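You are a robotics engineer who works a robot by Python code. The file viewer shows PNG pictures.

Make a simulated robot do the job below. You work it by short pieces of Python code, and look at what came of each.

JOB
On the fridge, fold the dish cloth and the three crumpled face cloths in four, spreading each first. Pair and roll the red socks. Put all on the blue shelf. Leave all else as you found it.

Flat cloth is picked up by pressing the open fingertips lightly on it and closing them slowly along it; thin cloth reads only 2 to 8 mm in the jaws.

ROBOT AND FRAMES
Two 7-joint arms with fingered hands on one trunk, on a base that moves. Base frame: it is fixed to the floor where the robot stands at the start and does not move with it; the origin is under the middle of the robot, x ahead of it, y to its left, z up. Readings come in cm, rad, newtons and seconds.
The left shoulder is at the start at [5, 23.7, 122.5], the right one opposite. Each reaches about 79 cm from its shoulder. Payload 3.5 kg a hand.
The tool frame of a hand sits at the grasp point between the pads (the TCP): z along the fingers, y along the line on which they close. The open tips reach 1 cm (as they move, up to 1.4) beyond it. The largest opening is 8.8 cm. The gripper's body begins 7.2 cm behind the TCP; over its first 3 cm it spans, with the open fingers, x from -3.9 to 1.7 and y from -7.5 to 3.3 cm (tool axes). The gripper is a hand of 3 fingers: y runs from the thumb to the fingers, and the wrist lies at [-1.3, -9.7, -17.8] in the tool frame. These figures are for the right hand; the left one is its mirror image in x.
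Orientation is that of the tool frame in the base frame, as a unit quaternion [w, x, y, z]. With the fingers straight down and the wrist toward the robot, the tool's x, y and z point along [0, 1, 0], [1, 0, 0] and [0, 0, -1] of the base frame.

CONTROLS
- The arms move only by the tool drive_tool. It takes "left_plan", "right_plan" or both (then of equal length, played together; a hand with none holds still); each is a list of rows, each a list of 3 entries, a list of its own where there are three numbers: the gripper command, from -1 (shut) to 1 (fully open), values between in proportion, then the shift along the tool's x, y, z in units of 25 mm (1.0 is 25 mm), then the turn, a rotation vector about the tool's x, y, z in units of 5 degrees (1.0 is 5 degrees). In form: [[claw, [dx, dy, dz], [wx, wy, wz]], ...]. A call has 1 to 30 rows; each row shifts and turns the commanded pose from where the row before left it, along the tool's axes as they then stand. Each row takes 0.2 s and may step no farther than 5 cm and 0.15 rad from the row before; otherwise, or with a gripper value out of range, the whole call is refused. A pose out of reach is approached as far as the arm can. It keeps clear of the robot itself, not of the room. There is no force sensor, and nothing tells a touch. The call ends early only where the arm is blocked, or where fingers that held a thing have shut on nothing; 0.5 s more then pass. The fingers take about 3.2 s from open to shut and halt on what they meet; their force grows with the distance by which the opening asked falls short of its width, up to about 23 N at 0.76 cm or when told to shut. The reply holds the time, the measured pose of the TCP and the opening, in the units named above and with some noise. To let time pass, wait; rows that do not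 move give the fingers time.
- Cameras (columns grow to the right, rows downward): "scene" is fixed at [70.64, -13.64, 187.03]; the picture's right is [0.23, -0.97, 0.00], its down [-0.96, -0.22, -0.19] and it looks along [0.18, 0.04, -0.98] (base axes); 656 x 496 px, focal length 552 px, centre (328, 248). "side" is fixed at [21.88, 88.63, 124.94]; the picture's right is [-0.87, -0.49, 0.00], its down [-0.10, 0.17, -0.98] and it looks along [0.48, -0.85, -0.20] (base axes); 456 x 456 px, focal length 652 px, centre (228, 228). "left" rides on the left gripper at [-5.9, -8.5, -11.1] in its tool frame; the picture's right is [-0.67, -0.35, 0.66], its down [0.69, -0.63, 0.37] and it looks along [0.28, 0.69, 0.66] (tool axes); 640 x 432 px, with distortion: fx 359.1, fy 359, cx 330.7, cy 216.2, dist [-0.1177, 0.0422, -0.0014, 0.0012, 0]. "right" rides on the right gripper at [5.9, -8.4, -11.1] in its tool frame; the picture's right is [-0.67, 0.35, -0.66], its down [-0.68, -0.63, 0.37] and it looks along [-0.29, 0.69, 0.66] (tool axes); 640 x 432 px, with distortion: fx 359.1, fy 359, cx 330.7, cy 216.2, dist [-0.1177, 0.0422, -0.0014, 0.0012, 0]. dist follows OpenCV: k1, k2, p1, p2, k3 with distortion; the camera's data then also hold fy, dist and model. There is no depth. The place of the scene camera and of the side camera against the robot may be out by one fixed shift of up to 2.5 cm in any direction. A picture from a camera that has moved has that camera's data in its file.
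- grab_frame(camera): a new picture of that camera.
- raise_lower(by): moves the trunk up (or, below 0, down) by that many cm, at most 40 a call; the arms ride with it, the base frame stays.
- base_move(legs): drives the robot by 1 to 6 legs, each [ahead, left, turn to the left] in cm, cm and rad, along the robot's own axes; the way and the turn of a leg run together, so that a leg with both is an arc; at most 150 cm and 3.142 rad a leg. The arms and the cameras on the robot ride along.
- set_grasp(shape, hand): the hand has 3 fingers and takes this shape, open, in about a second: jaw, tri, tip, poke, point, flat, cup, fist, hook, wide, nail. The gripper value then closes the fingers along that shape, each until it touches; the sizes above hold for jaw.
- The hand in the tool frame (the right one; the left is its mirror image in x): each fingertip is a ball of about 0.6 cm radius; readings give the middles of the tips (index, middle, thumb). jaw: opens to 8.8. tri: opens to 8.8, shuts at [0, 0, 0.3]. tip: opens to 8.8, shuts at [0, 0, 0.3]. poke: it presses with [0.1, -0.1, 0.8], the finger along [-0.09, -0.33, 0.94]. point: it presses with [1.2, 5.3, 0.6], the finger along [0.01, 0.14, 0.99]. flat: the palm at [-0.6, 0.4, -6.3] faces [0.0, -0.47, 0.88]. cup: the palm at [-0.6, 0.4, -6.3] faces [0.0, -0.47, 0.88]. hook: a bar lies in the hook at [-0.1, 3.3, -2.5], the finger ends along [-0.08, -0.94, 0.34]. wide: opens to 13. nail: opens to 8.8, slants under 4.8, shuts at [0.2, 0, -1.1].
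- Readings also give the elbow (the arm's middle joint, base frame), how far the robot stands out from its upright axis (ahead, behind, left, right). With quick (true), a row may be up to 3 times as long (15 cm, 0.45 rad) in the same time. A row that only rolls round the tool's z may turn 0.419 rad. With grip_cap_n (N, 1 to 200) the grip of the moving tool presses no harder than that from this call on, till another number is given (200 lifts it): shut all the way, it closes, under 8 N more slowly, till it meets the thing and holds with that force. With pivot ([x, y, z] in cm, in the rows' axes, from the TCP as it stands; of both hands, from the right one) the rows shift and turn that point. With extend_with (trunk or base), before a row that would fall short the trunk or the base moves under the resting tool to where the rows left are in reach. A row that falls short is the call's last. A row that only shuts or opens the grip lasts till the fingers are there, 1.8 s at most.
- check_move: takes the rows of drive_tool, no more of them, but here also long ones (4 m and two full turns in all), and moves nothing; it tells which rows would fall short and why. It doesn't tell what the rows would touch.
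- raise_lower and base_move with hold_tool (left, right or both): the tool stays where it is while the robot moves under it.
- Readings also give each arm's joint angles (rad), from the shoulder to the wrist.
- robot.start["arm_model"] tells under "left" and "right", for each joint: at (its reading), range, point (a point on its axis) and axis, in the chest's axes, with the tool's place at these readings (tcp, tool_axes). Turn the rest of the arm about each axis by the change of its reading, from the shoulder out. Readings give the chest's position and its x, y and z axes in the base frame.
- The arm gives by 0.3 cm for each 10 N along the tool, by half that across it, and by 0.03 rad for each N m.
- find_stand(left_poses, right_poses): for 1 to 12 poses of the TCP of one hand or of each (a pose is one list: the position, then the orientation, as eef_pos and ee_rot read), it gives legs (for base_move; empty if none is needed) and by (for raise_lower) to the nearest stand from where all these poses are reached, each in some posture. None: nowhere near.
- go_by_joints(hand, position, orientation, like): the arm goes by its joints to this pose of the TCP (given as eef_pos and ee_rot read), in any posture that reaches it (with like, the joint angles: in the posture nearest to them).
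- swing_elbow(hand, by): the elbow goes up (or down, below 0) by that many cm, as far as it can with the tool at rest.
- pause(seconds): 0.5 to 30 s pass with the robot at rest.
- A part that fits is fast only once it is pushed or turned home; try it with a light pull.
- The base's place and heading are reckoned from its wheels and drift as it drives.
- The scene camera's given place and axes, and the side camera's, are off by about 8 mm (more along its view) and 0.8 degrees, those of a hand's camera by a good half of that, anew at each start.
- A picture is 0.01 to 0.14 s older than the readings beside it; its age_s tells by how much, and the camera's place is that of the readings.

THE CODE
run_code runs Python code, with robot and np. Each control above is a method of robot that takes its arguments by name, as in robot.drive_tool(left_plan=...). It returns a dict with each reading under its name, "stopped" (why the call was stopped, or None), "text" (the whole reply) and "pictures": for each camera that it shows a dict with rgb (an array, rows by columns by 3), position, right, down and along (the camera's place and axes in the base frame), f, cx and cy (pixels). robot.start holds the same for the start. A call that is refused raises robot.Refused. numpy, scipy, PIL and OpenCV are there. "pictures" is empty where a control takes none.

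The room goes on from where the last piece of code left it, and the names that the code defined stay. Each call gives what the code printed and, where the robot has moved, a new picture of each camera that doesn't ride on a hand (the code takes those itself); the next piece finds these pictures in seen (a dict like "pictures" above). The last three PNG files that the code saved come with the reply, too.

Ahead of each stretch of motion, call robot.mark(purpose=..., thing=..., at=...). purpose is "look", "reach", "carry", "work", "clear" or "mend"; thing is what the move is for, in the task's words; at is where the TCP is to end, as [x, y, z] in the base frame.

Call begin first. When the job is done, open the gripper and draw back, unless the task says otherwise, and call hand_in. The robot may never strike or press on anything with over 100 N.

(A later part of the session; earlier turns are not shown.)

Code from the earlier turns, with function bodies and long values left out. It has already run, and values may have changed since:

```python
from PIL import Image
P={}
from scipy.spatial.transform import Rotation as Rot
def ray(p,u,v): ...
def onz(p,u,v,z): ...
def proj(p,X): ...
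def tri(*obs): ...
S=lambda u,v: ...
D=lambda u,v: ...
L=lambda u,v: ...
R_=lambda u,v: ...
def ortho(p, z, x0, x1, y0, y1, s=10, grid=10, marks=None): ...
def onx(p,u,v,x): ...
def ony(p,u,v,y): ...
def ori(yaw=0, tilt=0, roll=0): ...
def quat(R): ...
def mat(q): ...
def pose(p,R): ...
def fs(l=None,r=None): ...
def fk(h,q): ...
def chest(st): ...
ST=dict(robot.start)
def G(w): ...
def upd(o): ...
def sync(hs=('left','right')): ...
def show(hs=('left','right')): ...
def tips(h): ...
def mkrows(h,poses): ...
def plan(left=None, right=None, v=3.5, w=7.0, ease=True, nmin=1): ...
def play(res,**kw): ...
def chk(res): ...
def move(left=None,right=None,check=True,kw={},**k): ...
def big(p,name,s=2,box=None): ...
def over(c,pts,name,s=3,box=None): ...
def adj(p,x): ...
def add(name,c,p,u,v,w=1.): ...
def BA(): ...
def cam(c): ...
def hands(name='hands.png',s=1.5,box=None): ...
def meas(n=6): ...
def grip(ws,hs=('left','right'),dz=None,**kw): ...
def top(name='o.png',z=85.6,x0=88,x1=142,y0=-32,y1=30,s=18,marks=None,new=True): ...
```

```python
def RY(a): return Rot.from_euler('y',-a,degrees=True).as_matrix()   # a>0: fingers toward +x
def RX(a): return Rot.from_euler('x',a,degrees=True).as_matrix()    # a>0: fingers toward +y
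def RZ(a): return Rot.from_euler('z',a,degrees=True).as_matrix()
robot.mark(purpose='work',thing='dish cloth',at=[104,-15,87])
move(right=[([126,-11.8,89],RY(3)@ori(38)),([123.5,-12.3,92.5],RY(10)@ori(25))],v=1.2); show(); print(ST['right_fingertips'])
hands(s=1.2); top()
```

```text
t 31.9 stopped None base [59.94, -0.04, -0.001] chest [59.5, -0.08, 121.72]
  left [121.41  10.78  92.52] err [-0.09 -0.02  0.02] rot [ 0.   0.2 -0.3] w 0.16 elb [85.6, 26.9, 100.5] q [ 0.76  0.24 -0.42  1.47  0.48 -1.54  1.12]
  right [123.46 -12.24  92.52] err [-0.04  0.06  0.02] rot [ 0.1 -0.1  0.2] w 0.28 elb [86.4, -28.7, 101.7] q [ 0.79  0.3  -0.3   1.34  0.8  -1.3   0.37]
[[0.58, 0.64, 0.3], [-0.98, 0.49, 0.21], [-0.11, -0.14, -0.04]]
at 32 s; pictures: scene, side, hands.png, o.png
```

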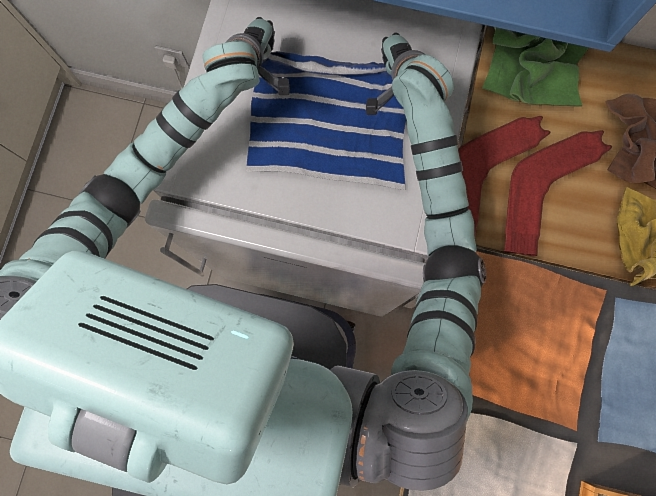

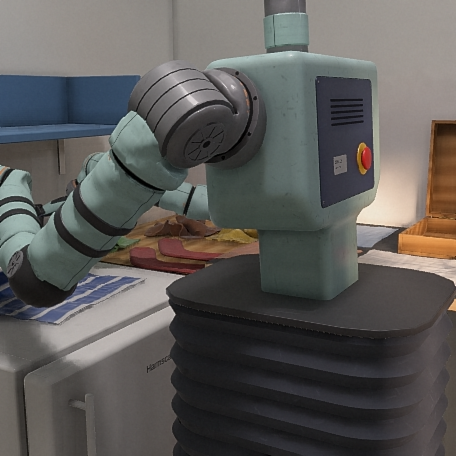

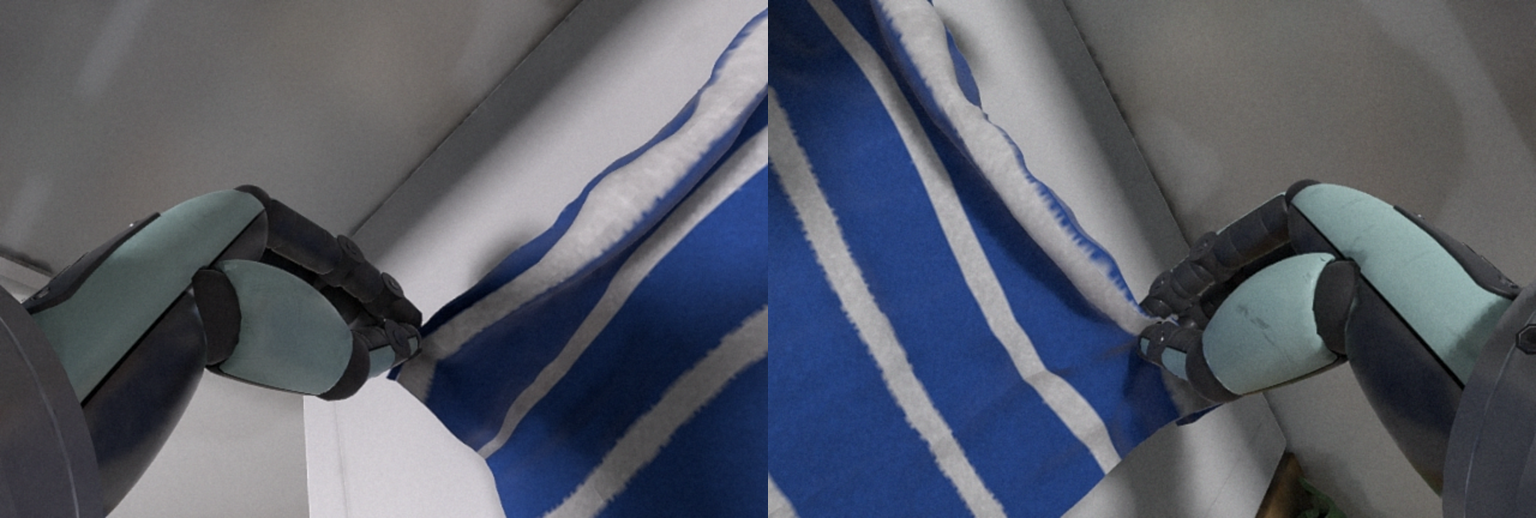

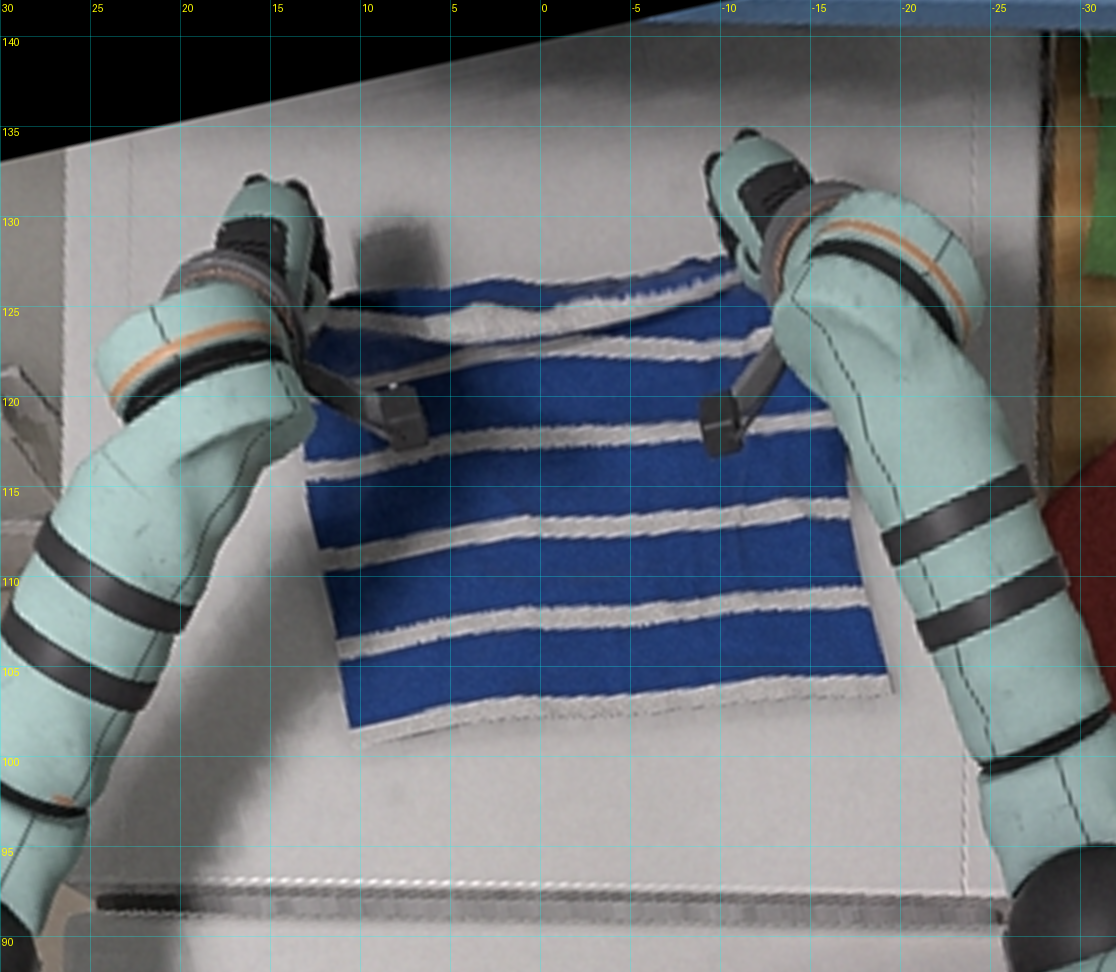

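```python
o=robot.raise_lower(by=7,hold_tool='both'); upd(o); show(); sync()
robot.mark(purpose='work',thing='dish cloth',at=[107.3,-15.7,87.3])
move(left=[([115.5,9.8,96],RY(18)@ori(3)),([108.5,8.9,93],RY(25)@ori(3)),([104.0,8.4,87.4],RY(30)@ori(3))],
     right=[([118.3,-13.9,96],RY(18)@ori(18)),([111.6,-15.1,93],RY(25)@ori(15)),([107.2,-15.6,87.4],RY(30)@ori(15))],v=1.6); show()
hands(s=1.2); top()
big(cam('side'),'side.png',5,(0,200,230,350))
```

```text
t 34.0 stopped None base [59.93, -0.04, -0.001] chest [58.09, -0.07, 128.79]
  left [121.47  10.79  92.41] err [-0.03 -0.01 -0.09] rot [ 0.   0.3 -0.3] w 0.16 elb [84.2, 26.7, 107.8] q [ 0.72  0.24 -0.54  1.22  0.36 -1.24  1.12]
  right [123.5  -12.22  92.38] err [ 0.    0.08 -0.12] rot [0.2 0.1 0.1] w 0.28 elb [85.1, -27.7, 108.9] q [ 0.76  0.26 -0.39  1.07  0.73 -0.98  0.22]
t 37.7 stopped None base [59.94, -0.04, -0.001] chest [57.81, -0.08, 128.8]
  left [103.93   8.27  87.42] err [-0.07 -0.13  0.02] rot [-0.1 -0.4  0.2] w 0.16 elb [67.7, 30.7, 99.9] q [ 0.15  0.3  -0.83  1.75 -0.46 -1.17  1.6 ]
  right [107.07 -15.61  87.56] err [-0.13 -0.01  0.16] rot [-0.2 -0.1 -0.1] w 0.26 elb [63.8, -30.4, 99.3] q [ 0.01  0.25 -0.39  1.76 -0.07 -0.63  0.52]
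at 38 s; pictures: scene, side, hands.png, o.png, side.png
```

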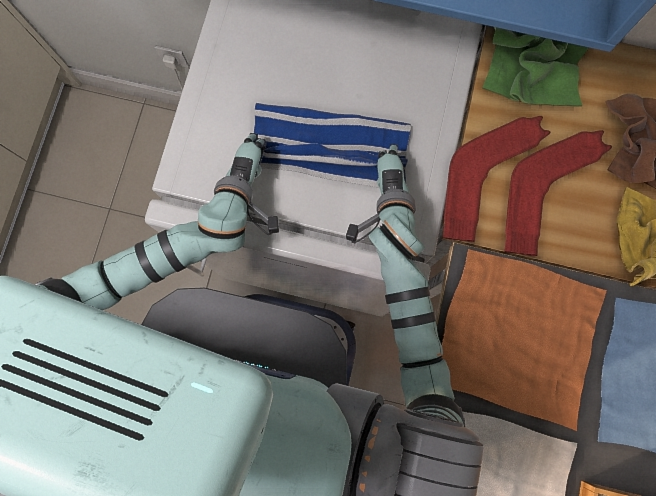

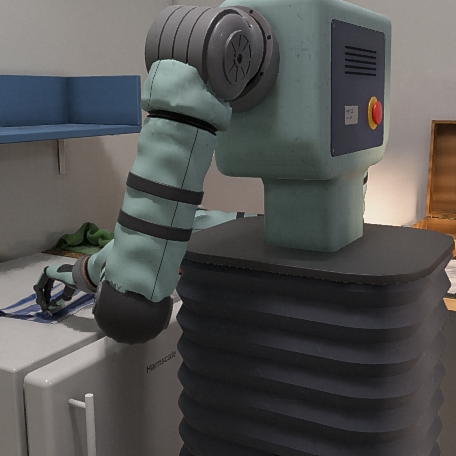

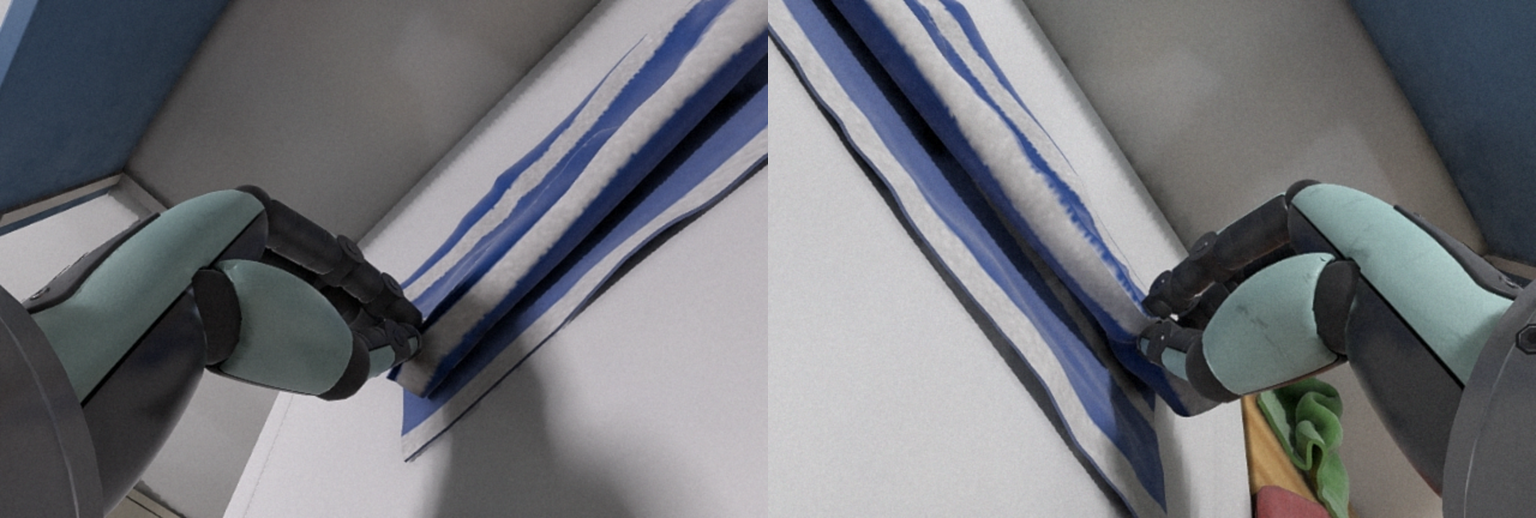

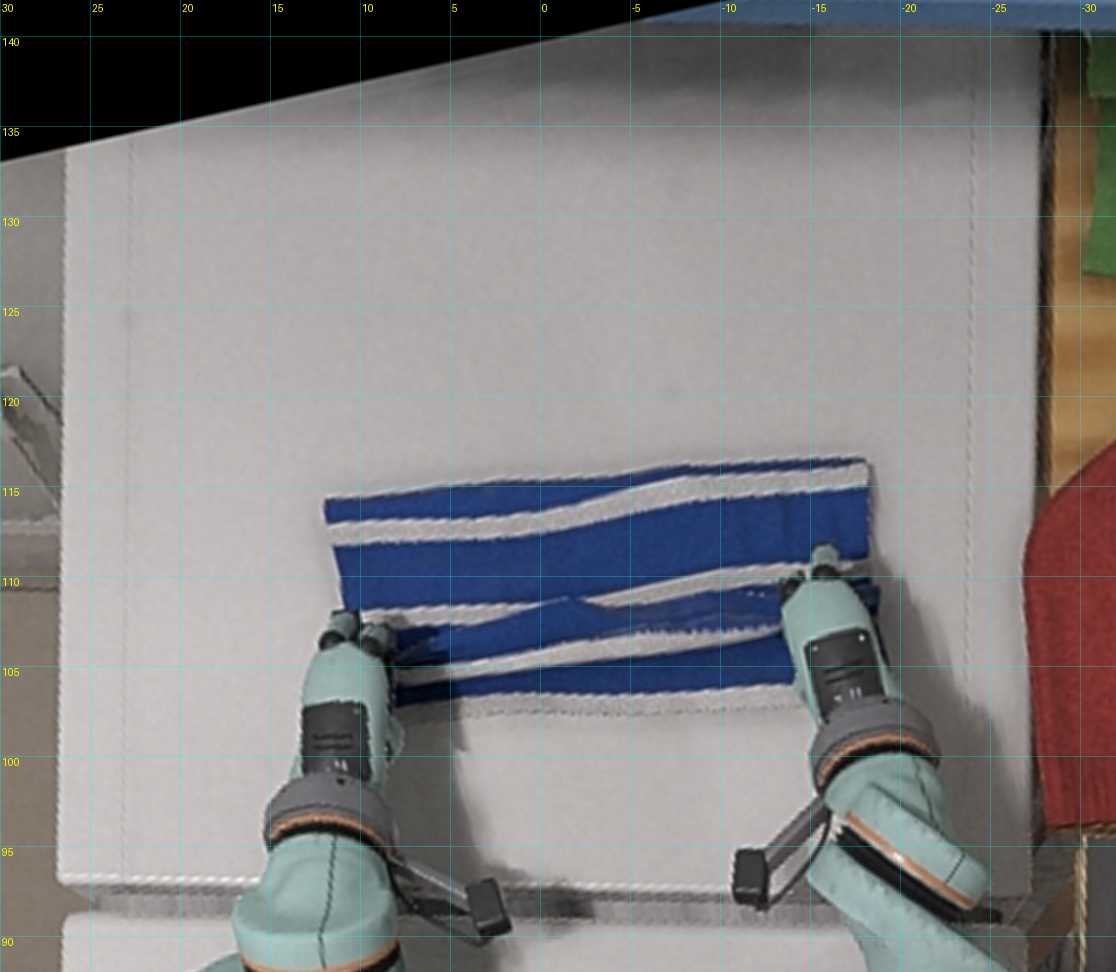

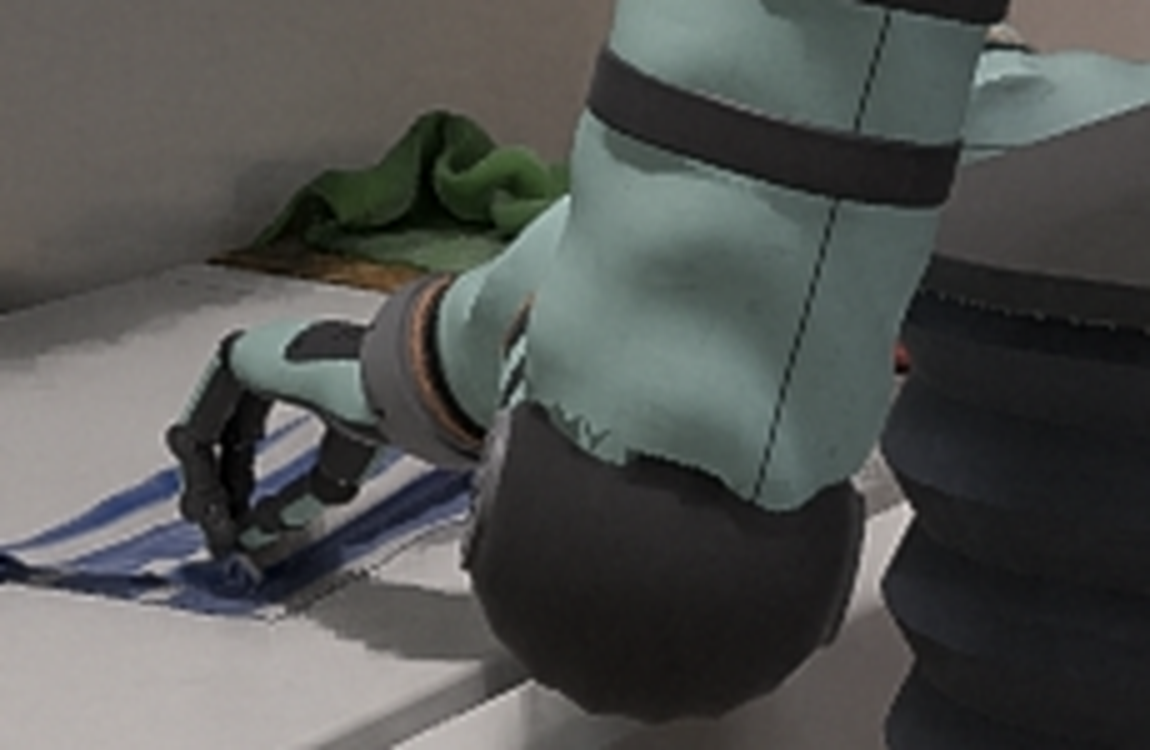

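```python
robot.mark(purpose='clear',thing='dish cloth',at=[107.2,-15.6,88.5])
move(left=[([104,8.4,87.6],None,G(3.5))],right=[([107.2,-15.6,87.6],None,G(3.5))],nmin=6,ease=False); show()
hands(s=2,box=(150,80,510,432)); top(x1=125,s=22,y0=-25,y1=20)
big(cam('side'),'side.png',8,(0,250,130,340))
```

```text
t 40.1 stopped None base [59.94, -0.04, -0.001] chest [57.81, -0.08, 128.8]
  left [103.98   8.29  87.63] err [-0.02 -0.11  0.03] rot [ 0.  -0.3  0.2] w 3.46 elb [67.7, 30.7, 99.9] q [ 0.15  0.3  -0.82  1.76 -0.45 -1.17  1.6 ]
  right [107.11 -15.61  87.75] err [-0.09 -0.01  0.15] rot [-0.2 -0.1 -0.1] w 3.42 elb [63.8, -30.5, 99.3] q [ 0.01  0.25 -0.39  1.76 -0.07 -0.64  0.52]
at 40 s; pictures: scene, side, hands.png, o.png, side.png
```

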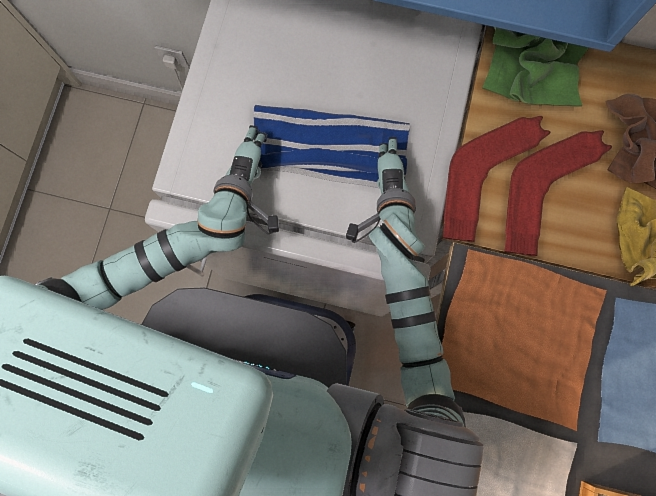

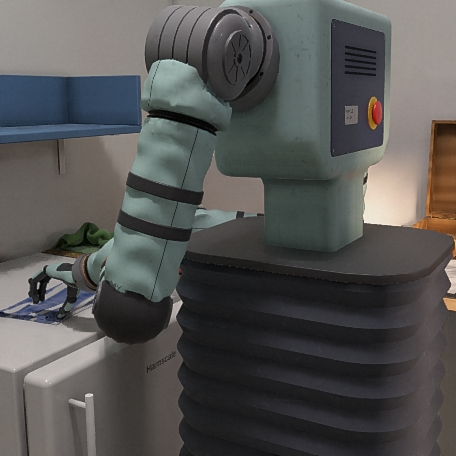

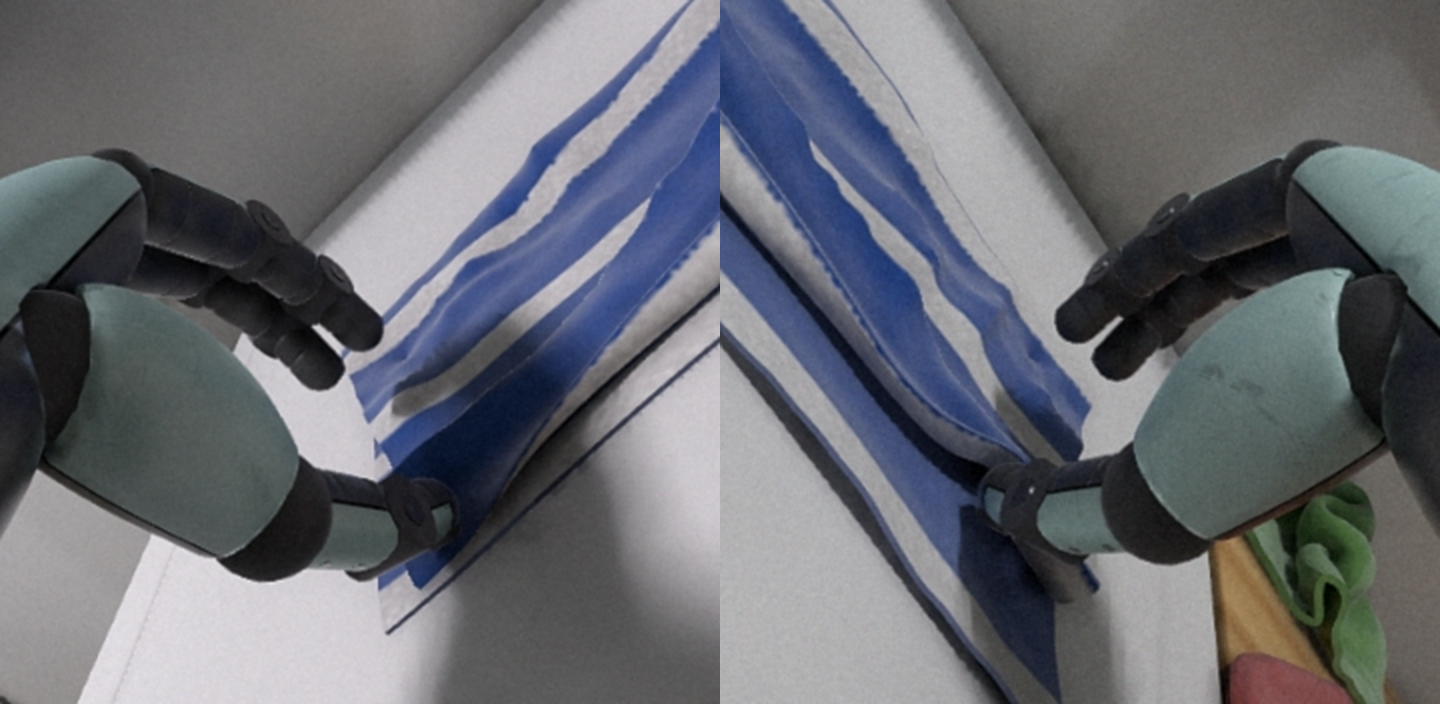

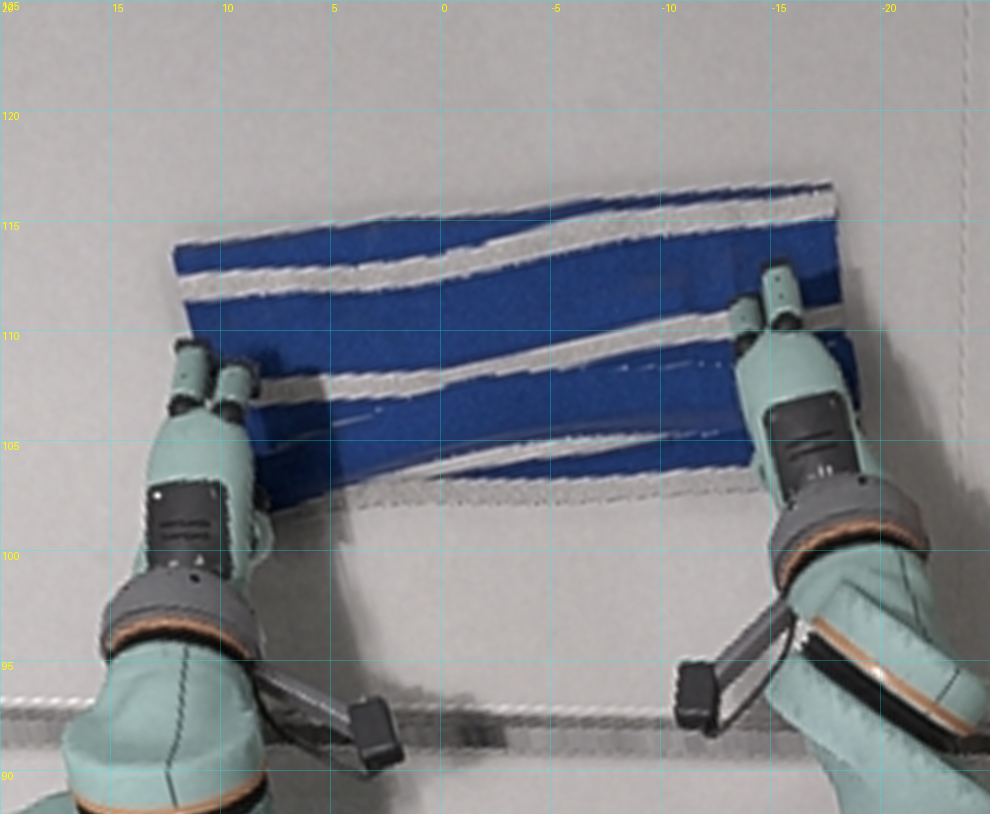

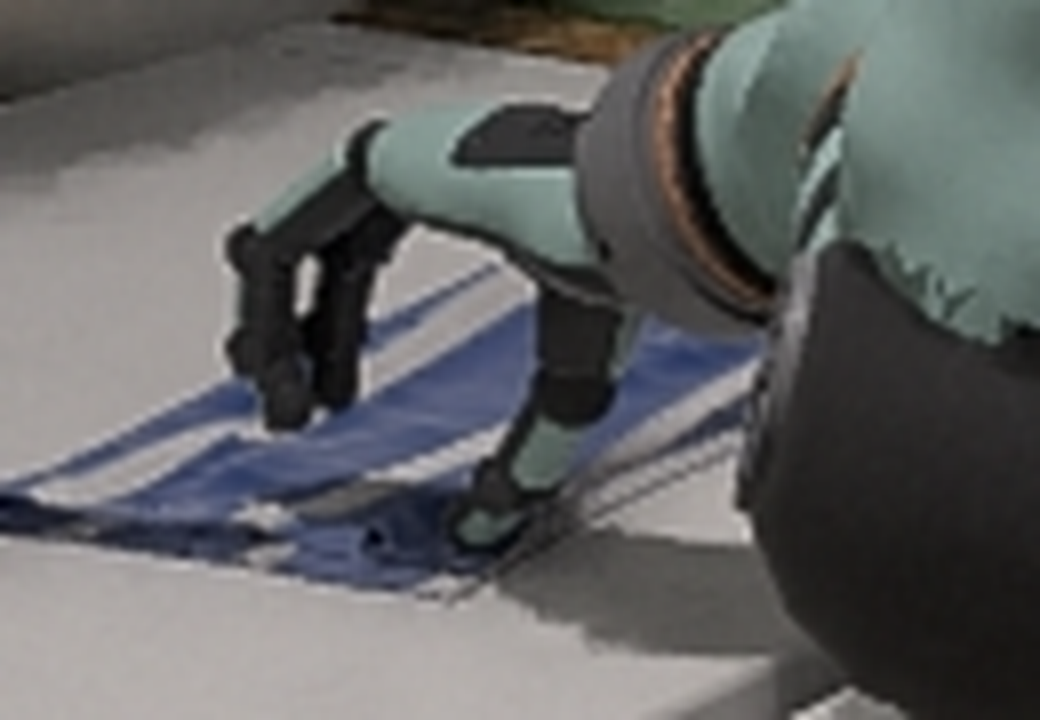

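```python
show(); print(tips('left'),tips('right'))
big(cam('left'),'l.png',3,(260,20,640,432)); big(cam('right'),'r.png',3,(20,20,400,432))
big(cam('scene'),'s.png',7,(230,95,425,195))
```

```text
t 40.1 stopped None base [59.94, -0.04, -0.001] chest [57.81, -0.08, 128.8]
  left [103.98   8.29  87.63] err [-0.02 -0.11  0.03] rot [ 0.  -0.3  0.2] w 3.46 elb [67.7, 30.7, 99.9] q [ 0.15  0.3  -0.82  1.76 -0.45 -1.17  1.6 ]
  right [107.11 -15.61  87.75] err [-0.09 -0.01  0.15] rot [-0.2 -0.1 -0.1] w 3.42 elb [63.8, -30.5, 99.3] q [ 0.01  0.25 -0.39  1.76 -0.07 -0.64  0.52]
[[106.13   7.94  88.53]
 [106.08   9.35  88.5 ]
 [101.99   8.14  86.09]] [[109.1  -14.55  88.45]
 [109.47 -15.92  88.77]
 [105.21 -16.18  86.37]]
at 40 s; pictures: l.png, r.png, s.png
```

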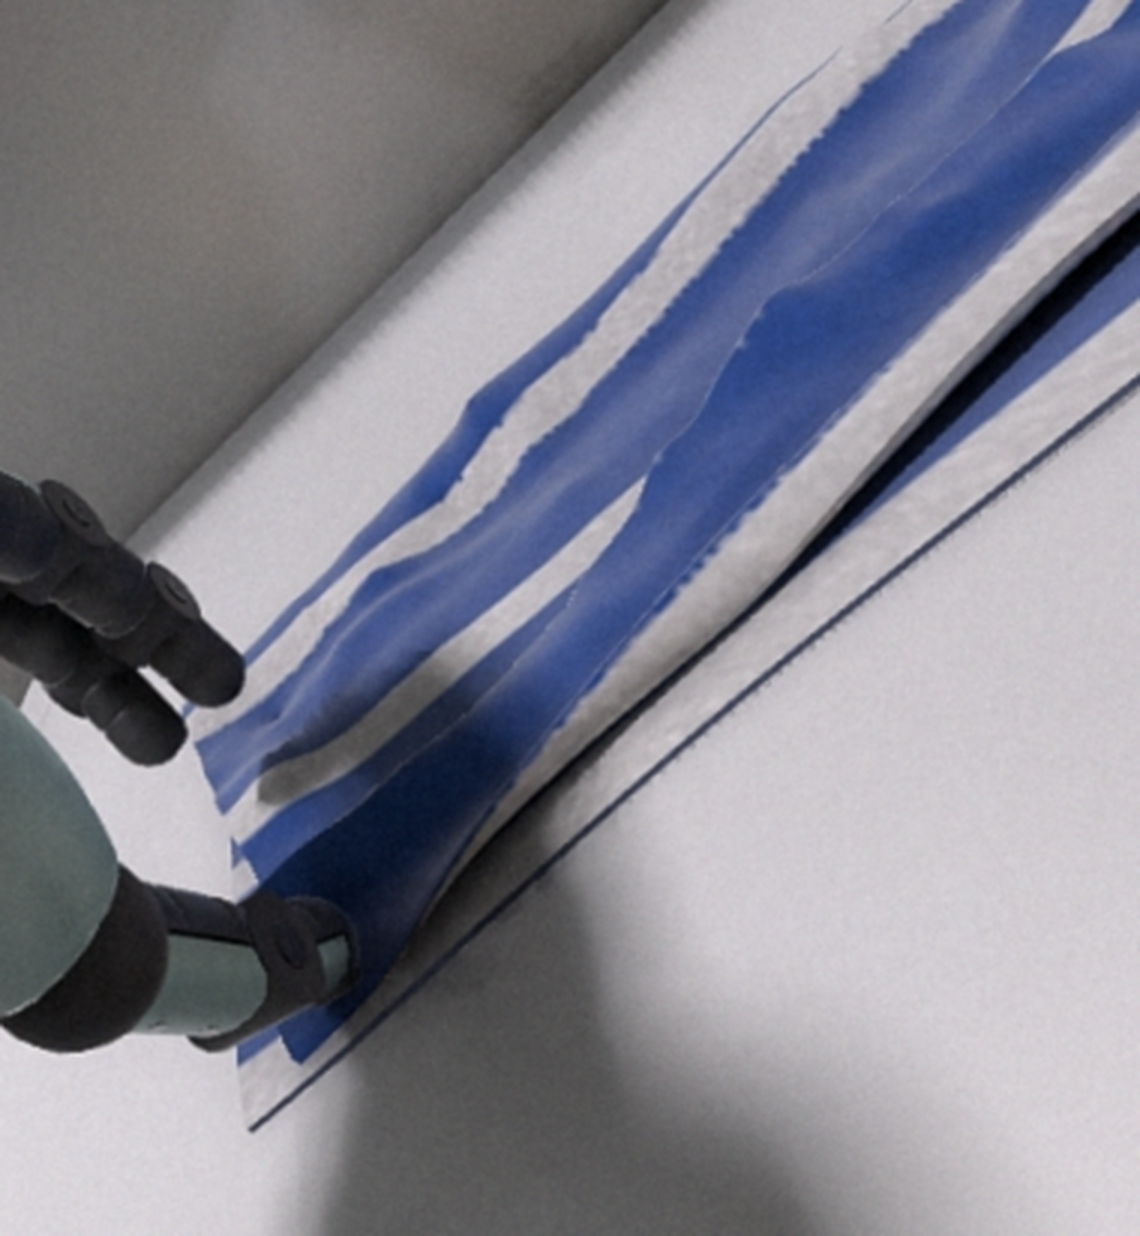

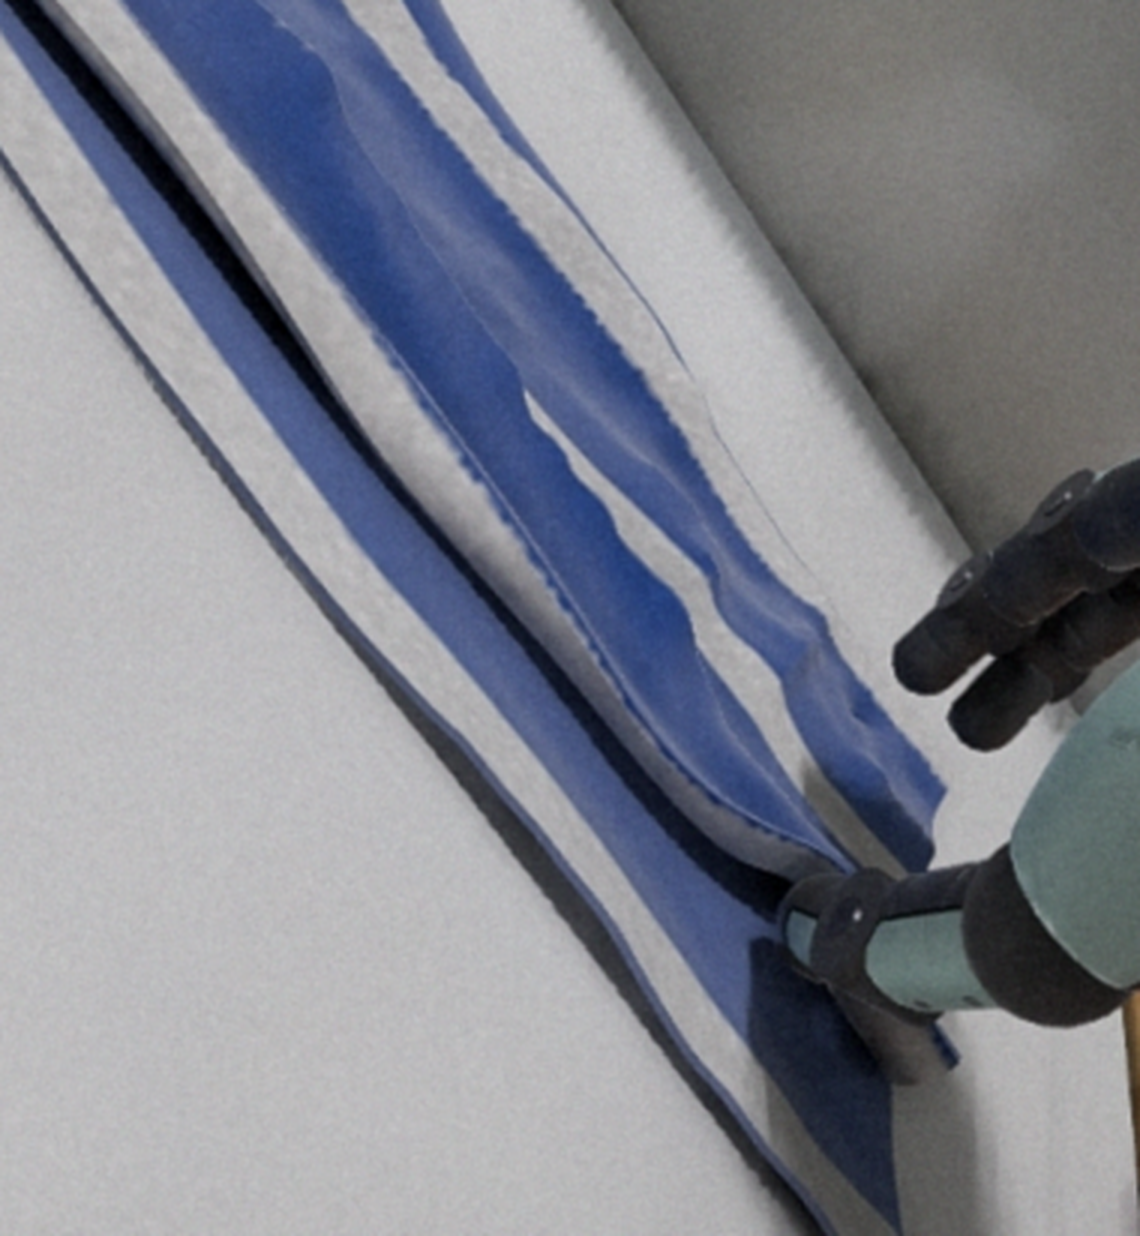

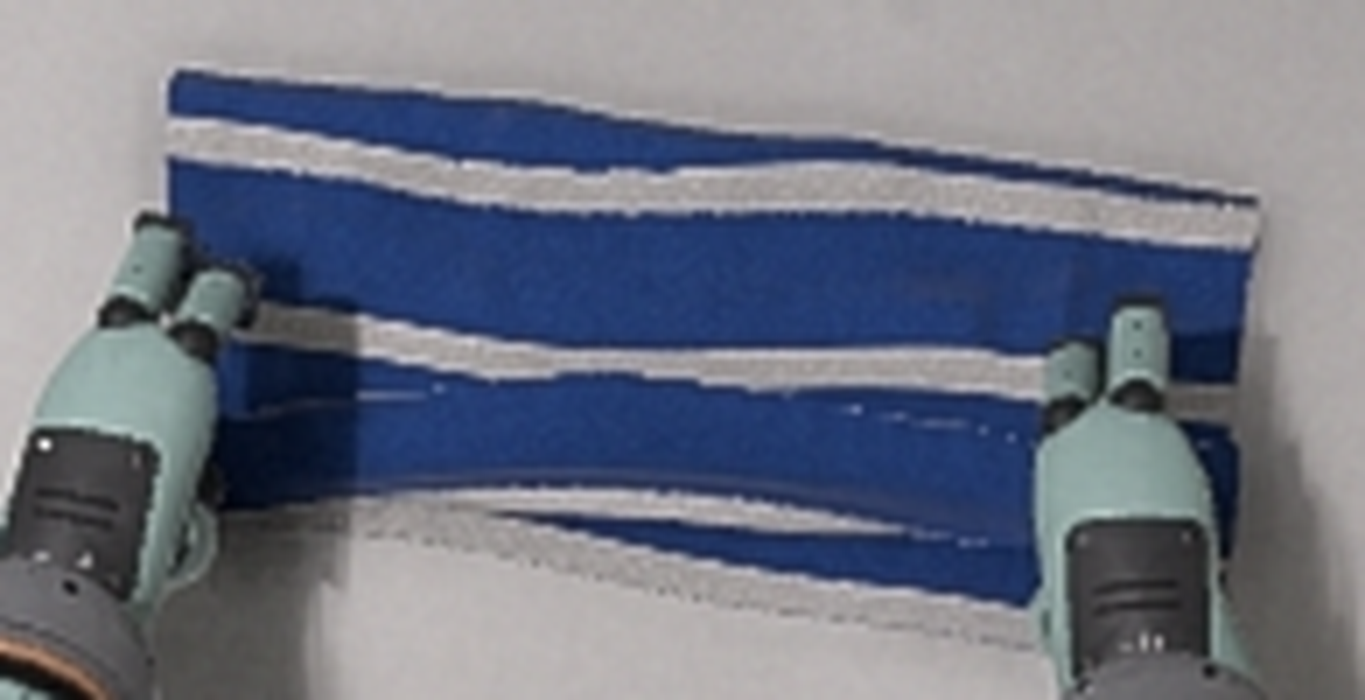

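```python
def fing(h,t,Rr,w):
    f=np.array([0.2 if h=='left' else -0.2,0.62+w/2,0.32]); return (np.array(t,float)-Rr@f,Rr,G(w))
robot.mark(purpose='mend',thing='dish cloth',at=[104,6.5,88.5])
RL=ori(3,-15); RR=ori(9,-15)
move(left=[([104,8.2,89.6],ori(3,22),G(4.5)),fing('left',[107.2,6.3,88.3],RL,4.5)],right=[([107.2,-15.4,89.6],ori(13,22),G(4.5)),fing('right',[110.2,-14,88.3],RR,4.5)],v=1.2,w=6); show()
print(tips('left'),tips('right'))
hands(s=1.2)
a=ortho(P['left'],86.2,96,118,-8,14,30,grid=2,marks=list(tips('left')));b=ortho(P['right'],86.2,96,118,-22,0,30,grid=2,marks=list(tips('right')))
Image.fromarray(np.hstack([np.array(a),np.array(b)])).save('o2.png')
top(z=86.2,x1=125,s=22,y0=-25,y1=20)
```

```text
t 42.5 stopped None base [59.93, -0.04, -0.001] chest [57.96, -0.08, 128.77]
  left [104.46   5.89  89.42] err [-0.06 -0.07  0.07] rot [ 0.  -0.3  0.3] w 4.46 elb [79.2, 26.7, 103.8] q [ 0.53  0.2  -0.64  1.61  0.81 -1.94  1.47]
  right [107.37 -14.24  89.5 ] err [-0.14 -0.02  0.15] rot [-0.3 -0.  -0.3] w 4.36 elb [77.5, -28.4, 103.0] q [ 0.45  0.22 -0.34  1.58  0.82 -1.85  0.91]
[[107.13   5.55  88.47]
 [107.07   6.87  88.38]
 [101.6    5.77  89.91]] [[109.91 -13.43  88.41]
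 [110.11 -14.81  88.43]
 [104.52 -14.63  90.  ]]
at 42 s; pictures: scene, side, hands.png, o2.png, o.png
```

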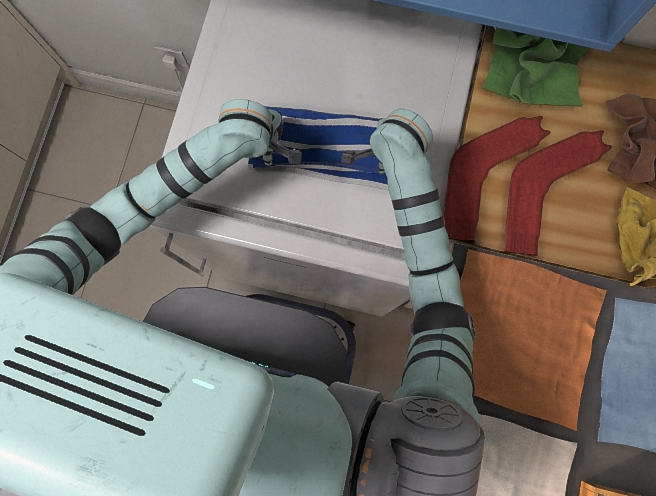

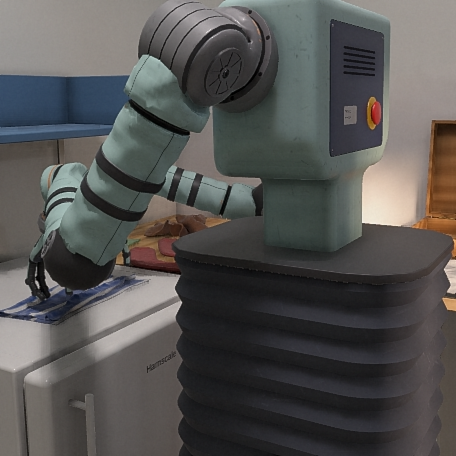

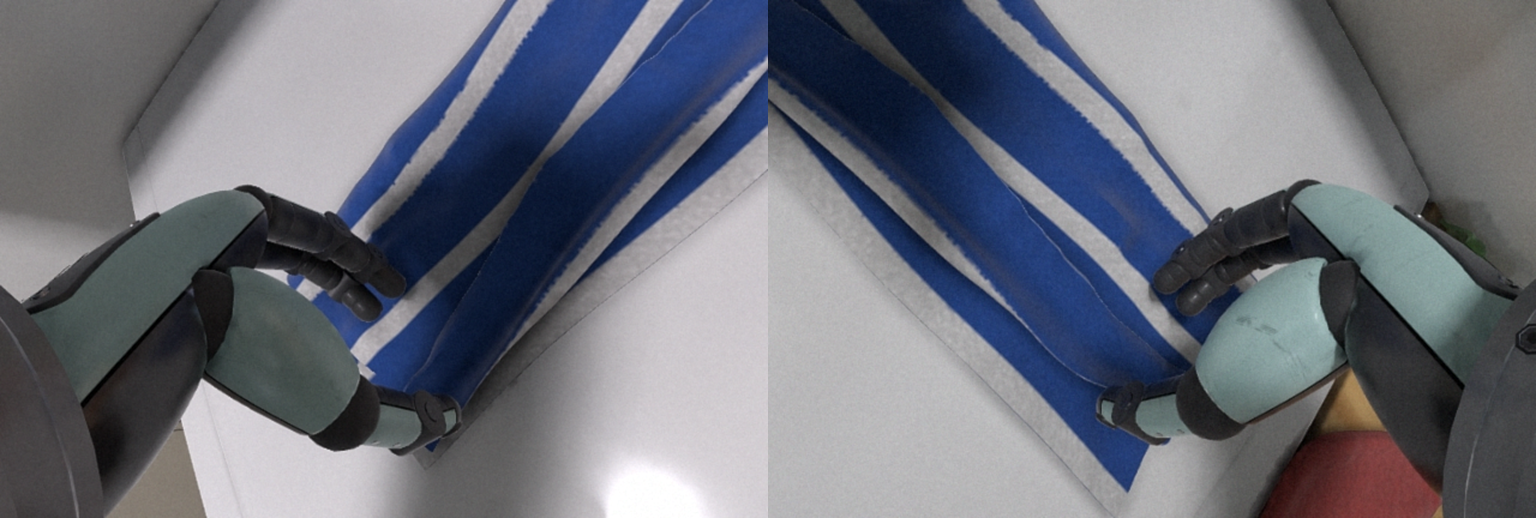

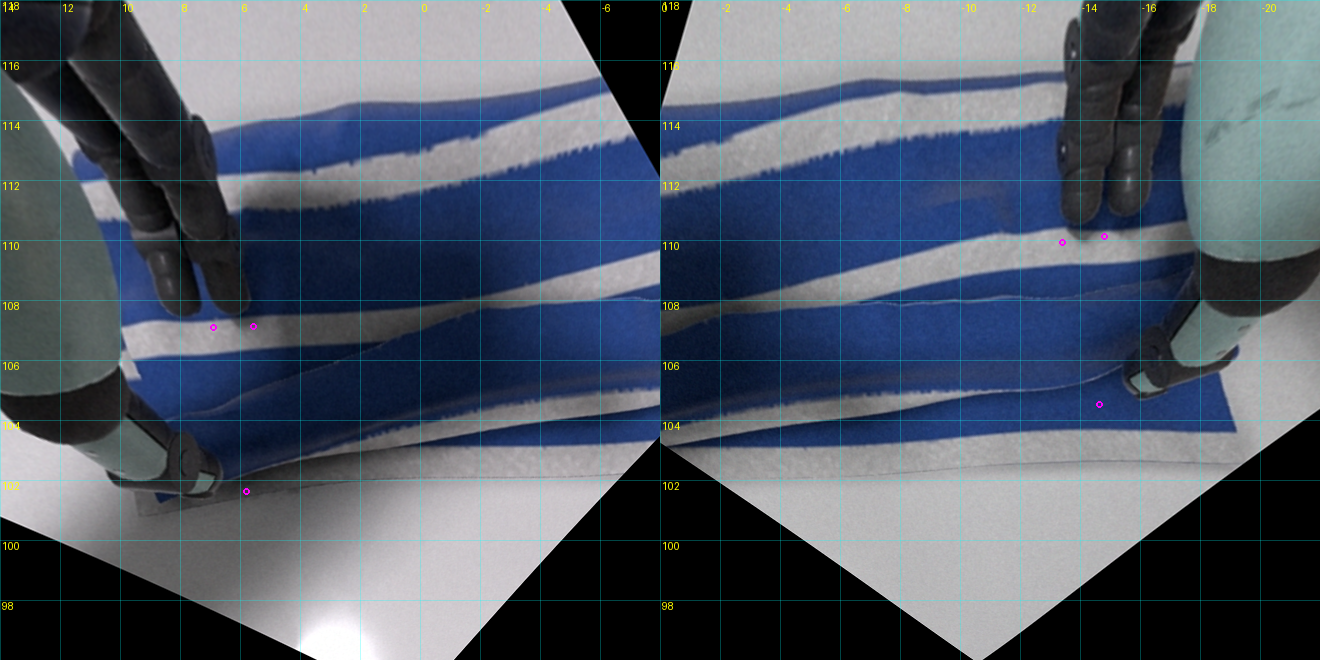

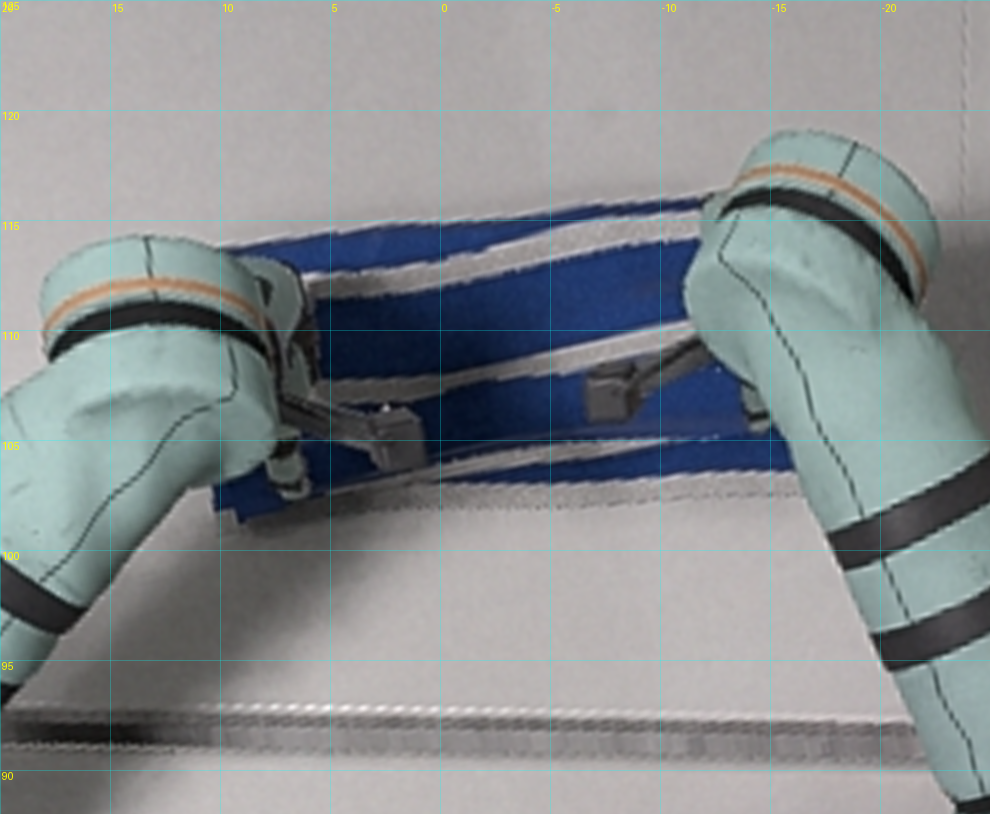

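```python
robot.mark(purpose='mend',thing='dish cloth',at=[97,4.5,88.5])
arc=[(4.2,87.0),(4.0,86.12),(3.0,86.12),(2.2,86.9),(1.3,87.7)]
move(left=[fing('left',[102.6+a,4.6,z],RL,4.5) for a,z in arc],right=[fing('right',[105+a,-12.8,z-.08],RR,4.5) for a,z in arc],v=0.5); show()
hands(s=1.2)
```

```text
t 45.8 stopped None base [59.94, -0.04, -0.001] chest [57.92, -0.08, 128.83]
  left [101.23   4.15  88.75] err [ 0.01 -0.11 -0.  ] rot [ 0.  -0.4  0.3] w 4.46 elb [78.0, 26.9, 103.2] q [ 0.49  0.21 -0.73  1.68  0.81 -1.98  1.58]
  right [103.53 -13.07  88.87] err [-0.08 -0.05  0.2 ] rot [-0.4 -0.1 -0.2] w 4.36 elb [74.3, -28.1, 101.5] q [ 0.35  0.2  -0.38  1.72  0.79 -1.9   0.96]
at 46 s; pictures: scene, side, hands.png
```

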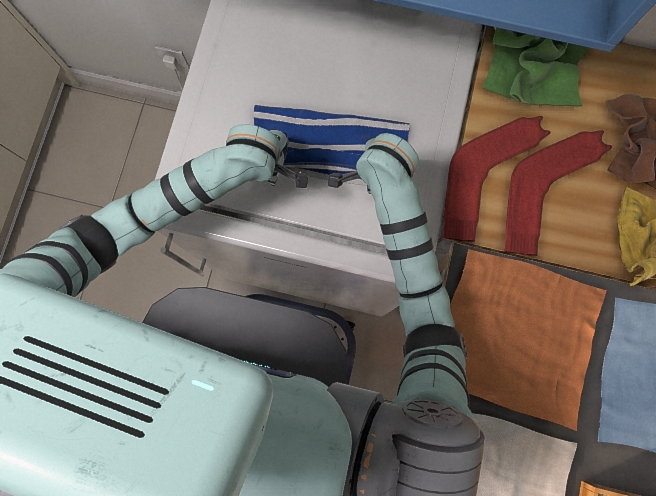

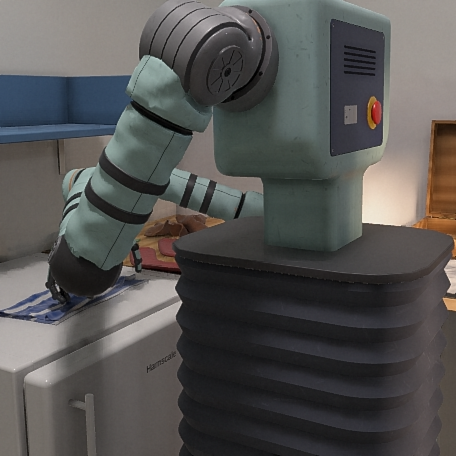

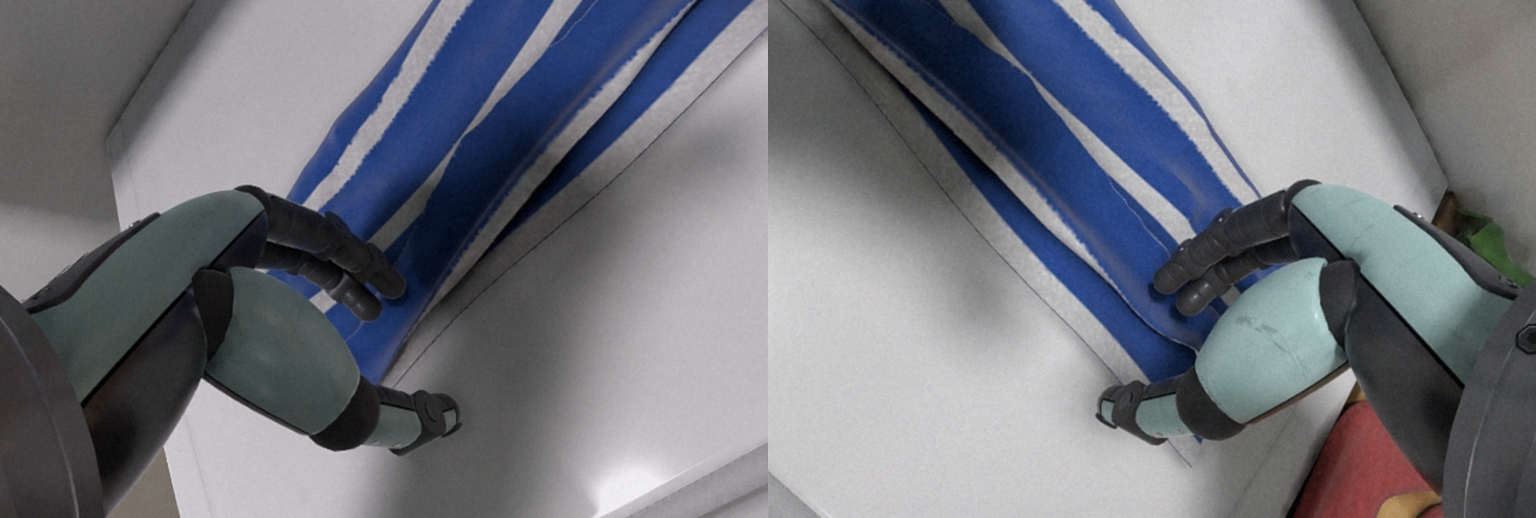

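```python
robot.mark(purpose='mend',thing='dish cloth',at=[103.5,5.5,86.1])
RL=ori(12,2.5); RR=ori(5,2.5)
move(left=[([105.2,5.5,88.3],RL,G(1.4)),([105.55,5.5,87.2],),([105.55,5.5,86.08],)],right=[([108.4,-13,88.3],RR,G(1.4)),([108.7,-13,87.2],),([108.7,-13,85.88],)],v=0.7,w=4); show()
print(tips('left'),tips('right'))
hands(s=2,box=(150,80,510,432))
```

```text
t 48.7 stopped None base [59.94, -0.04, -0.001] chest [57.84, -0.08, 128.74]
  left [105.52   5.39  86.3 ] err [-0.03 -0.11  0.22] rot [ 0.2 -0.1  0.3] w 1.36 elb [78.2, 27.7, 103.3] q [ 0.5   0.25 -0.87  1.59  0.4  -1.72  1.75]
  right [108.61 -13.06  86.17] err [-0.09 -0.06  0.29] rot [-0.4  0.  -0.1] w 1.32 elb [73.7, -29.8, 101.4] q [ 0.33  0.26 -0.48  1.61  0.41 -1.35  0.92]
[[106.94   5.17  86.03]
 [106.68   6.5   86.06]
 [104.28   5.13  86.03]] [[109.81 -12.47  85.92]
 [110.   -13.91  85.92]
 [107.31 -13.15  85.93]]
at 49 s; pictures: scene, side, hands.png
```

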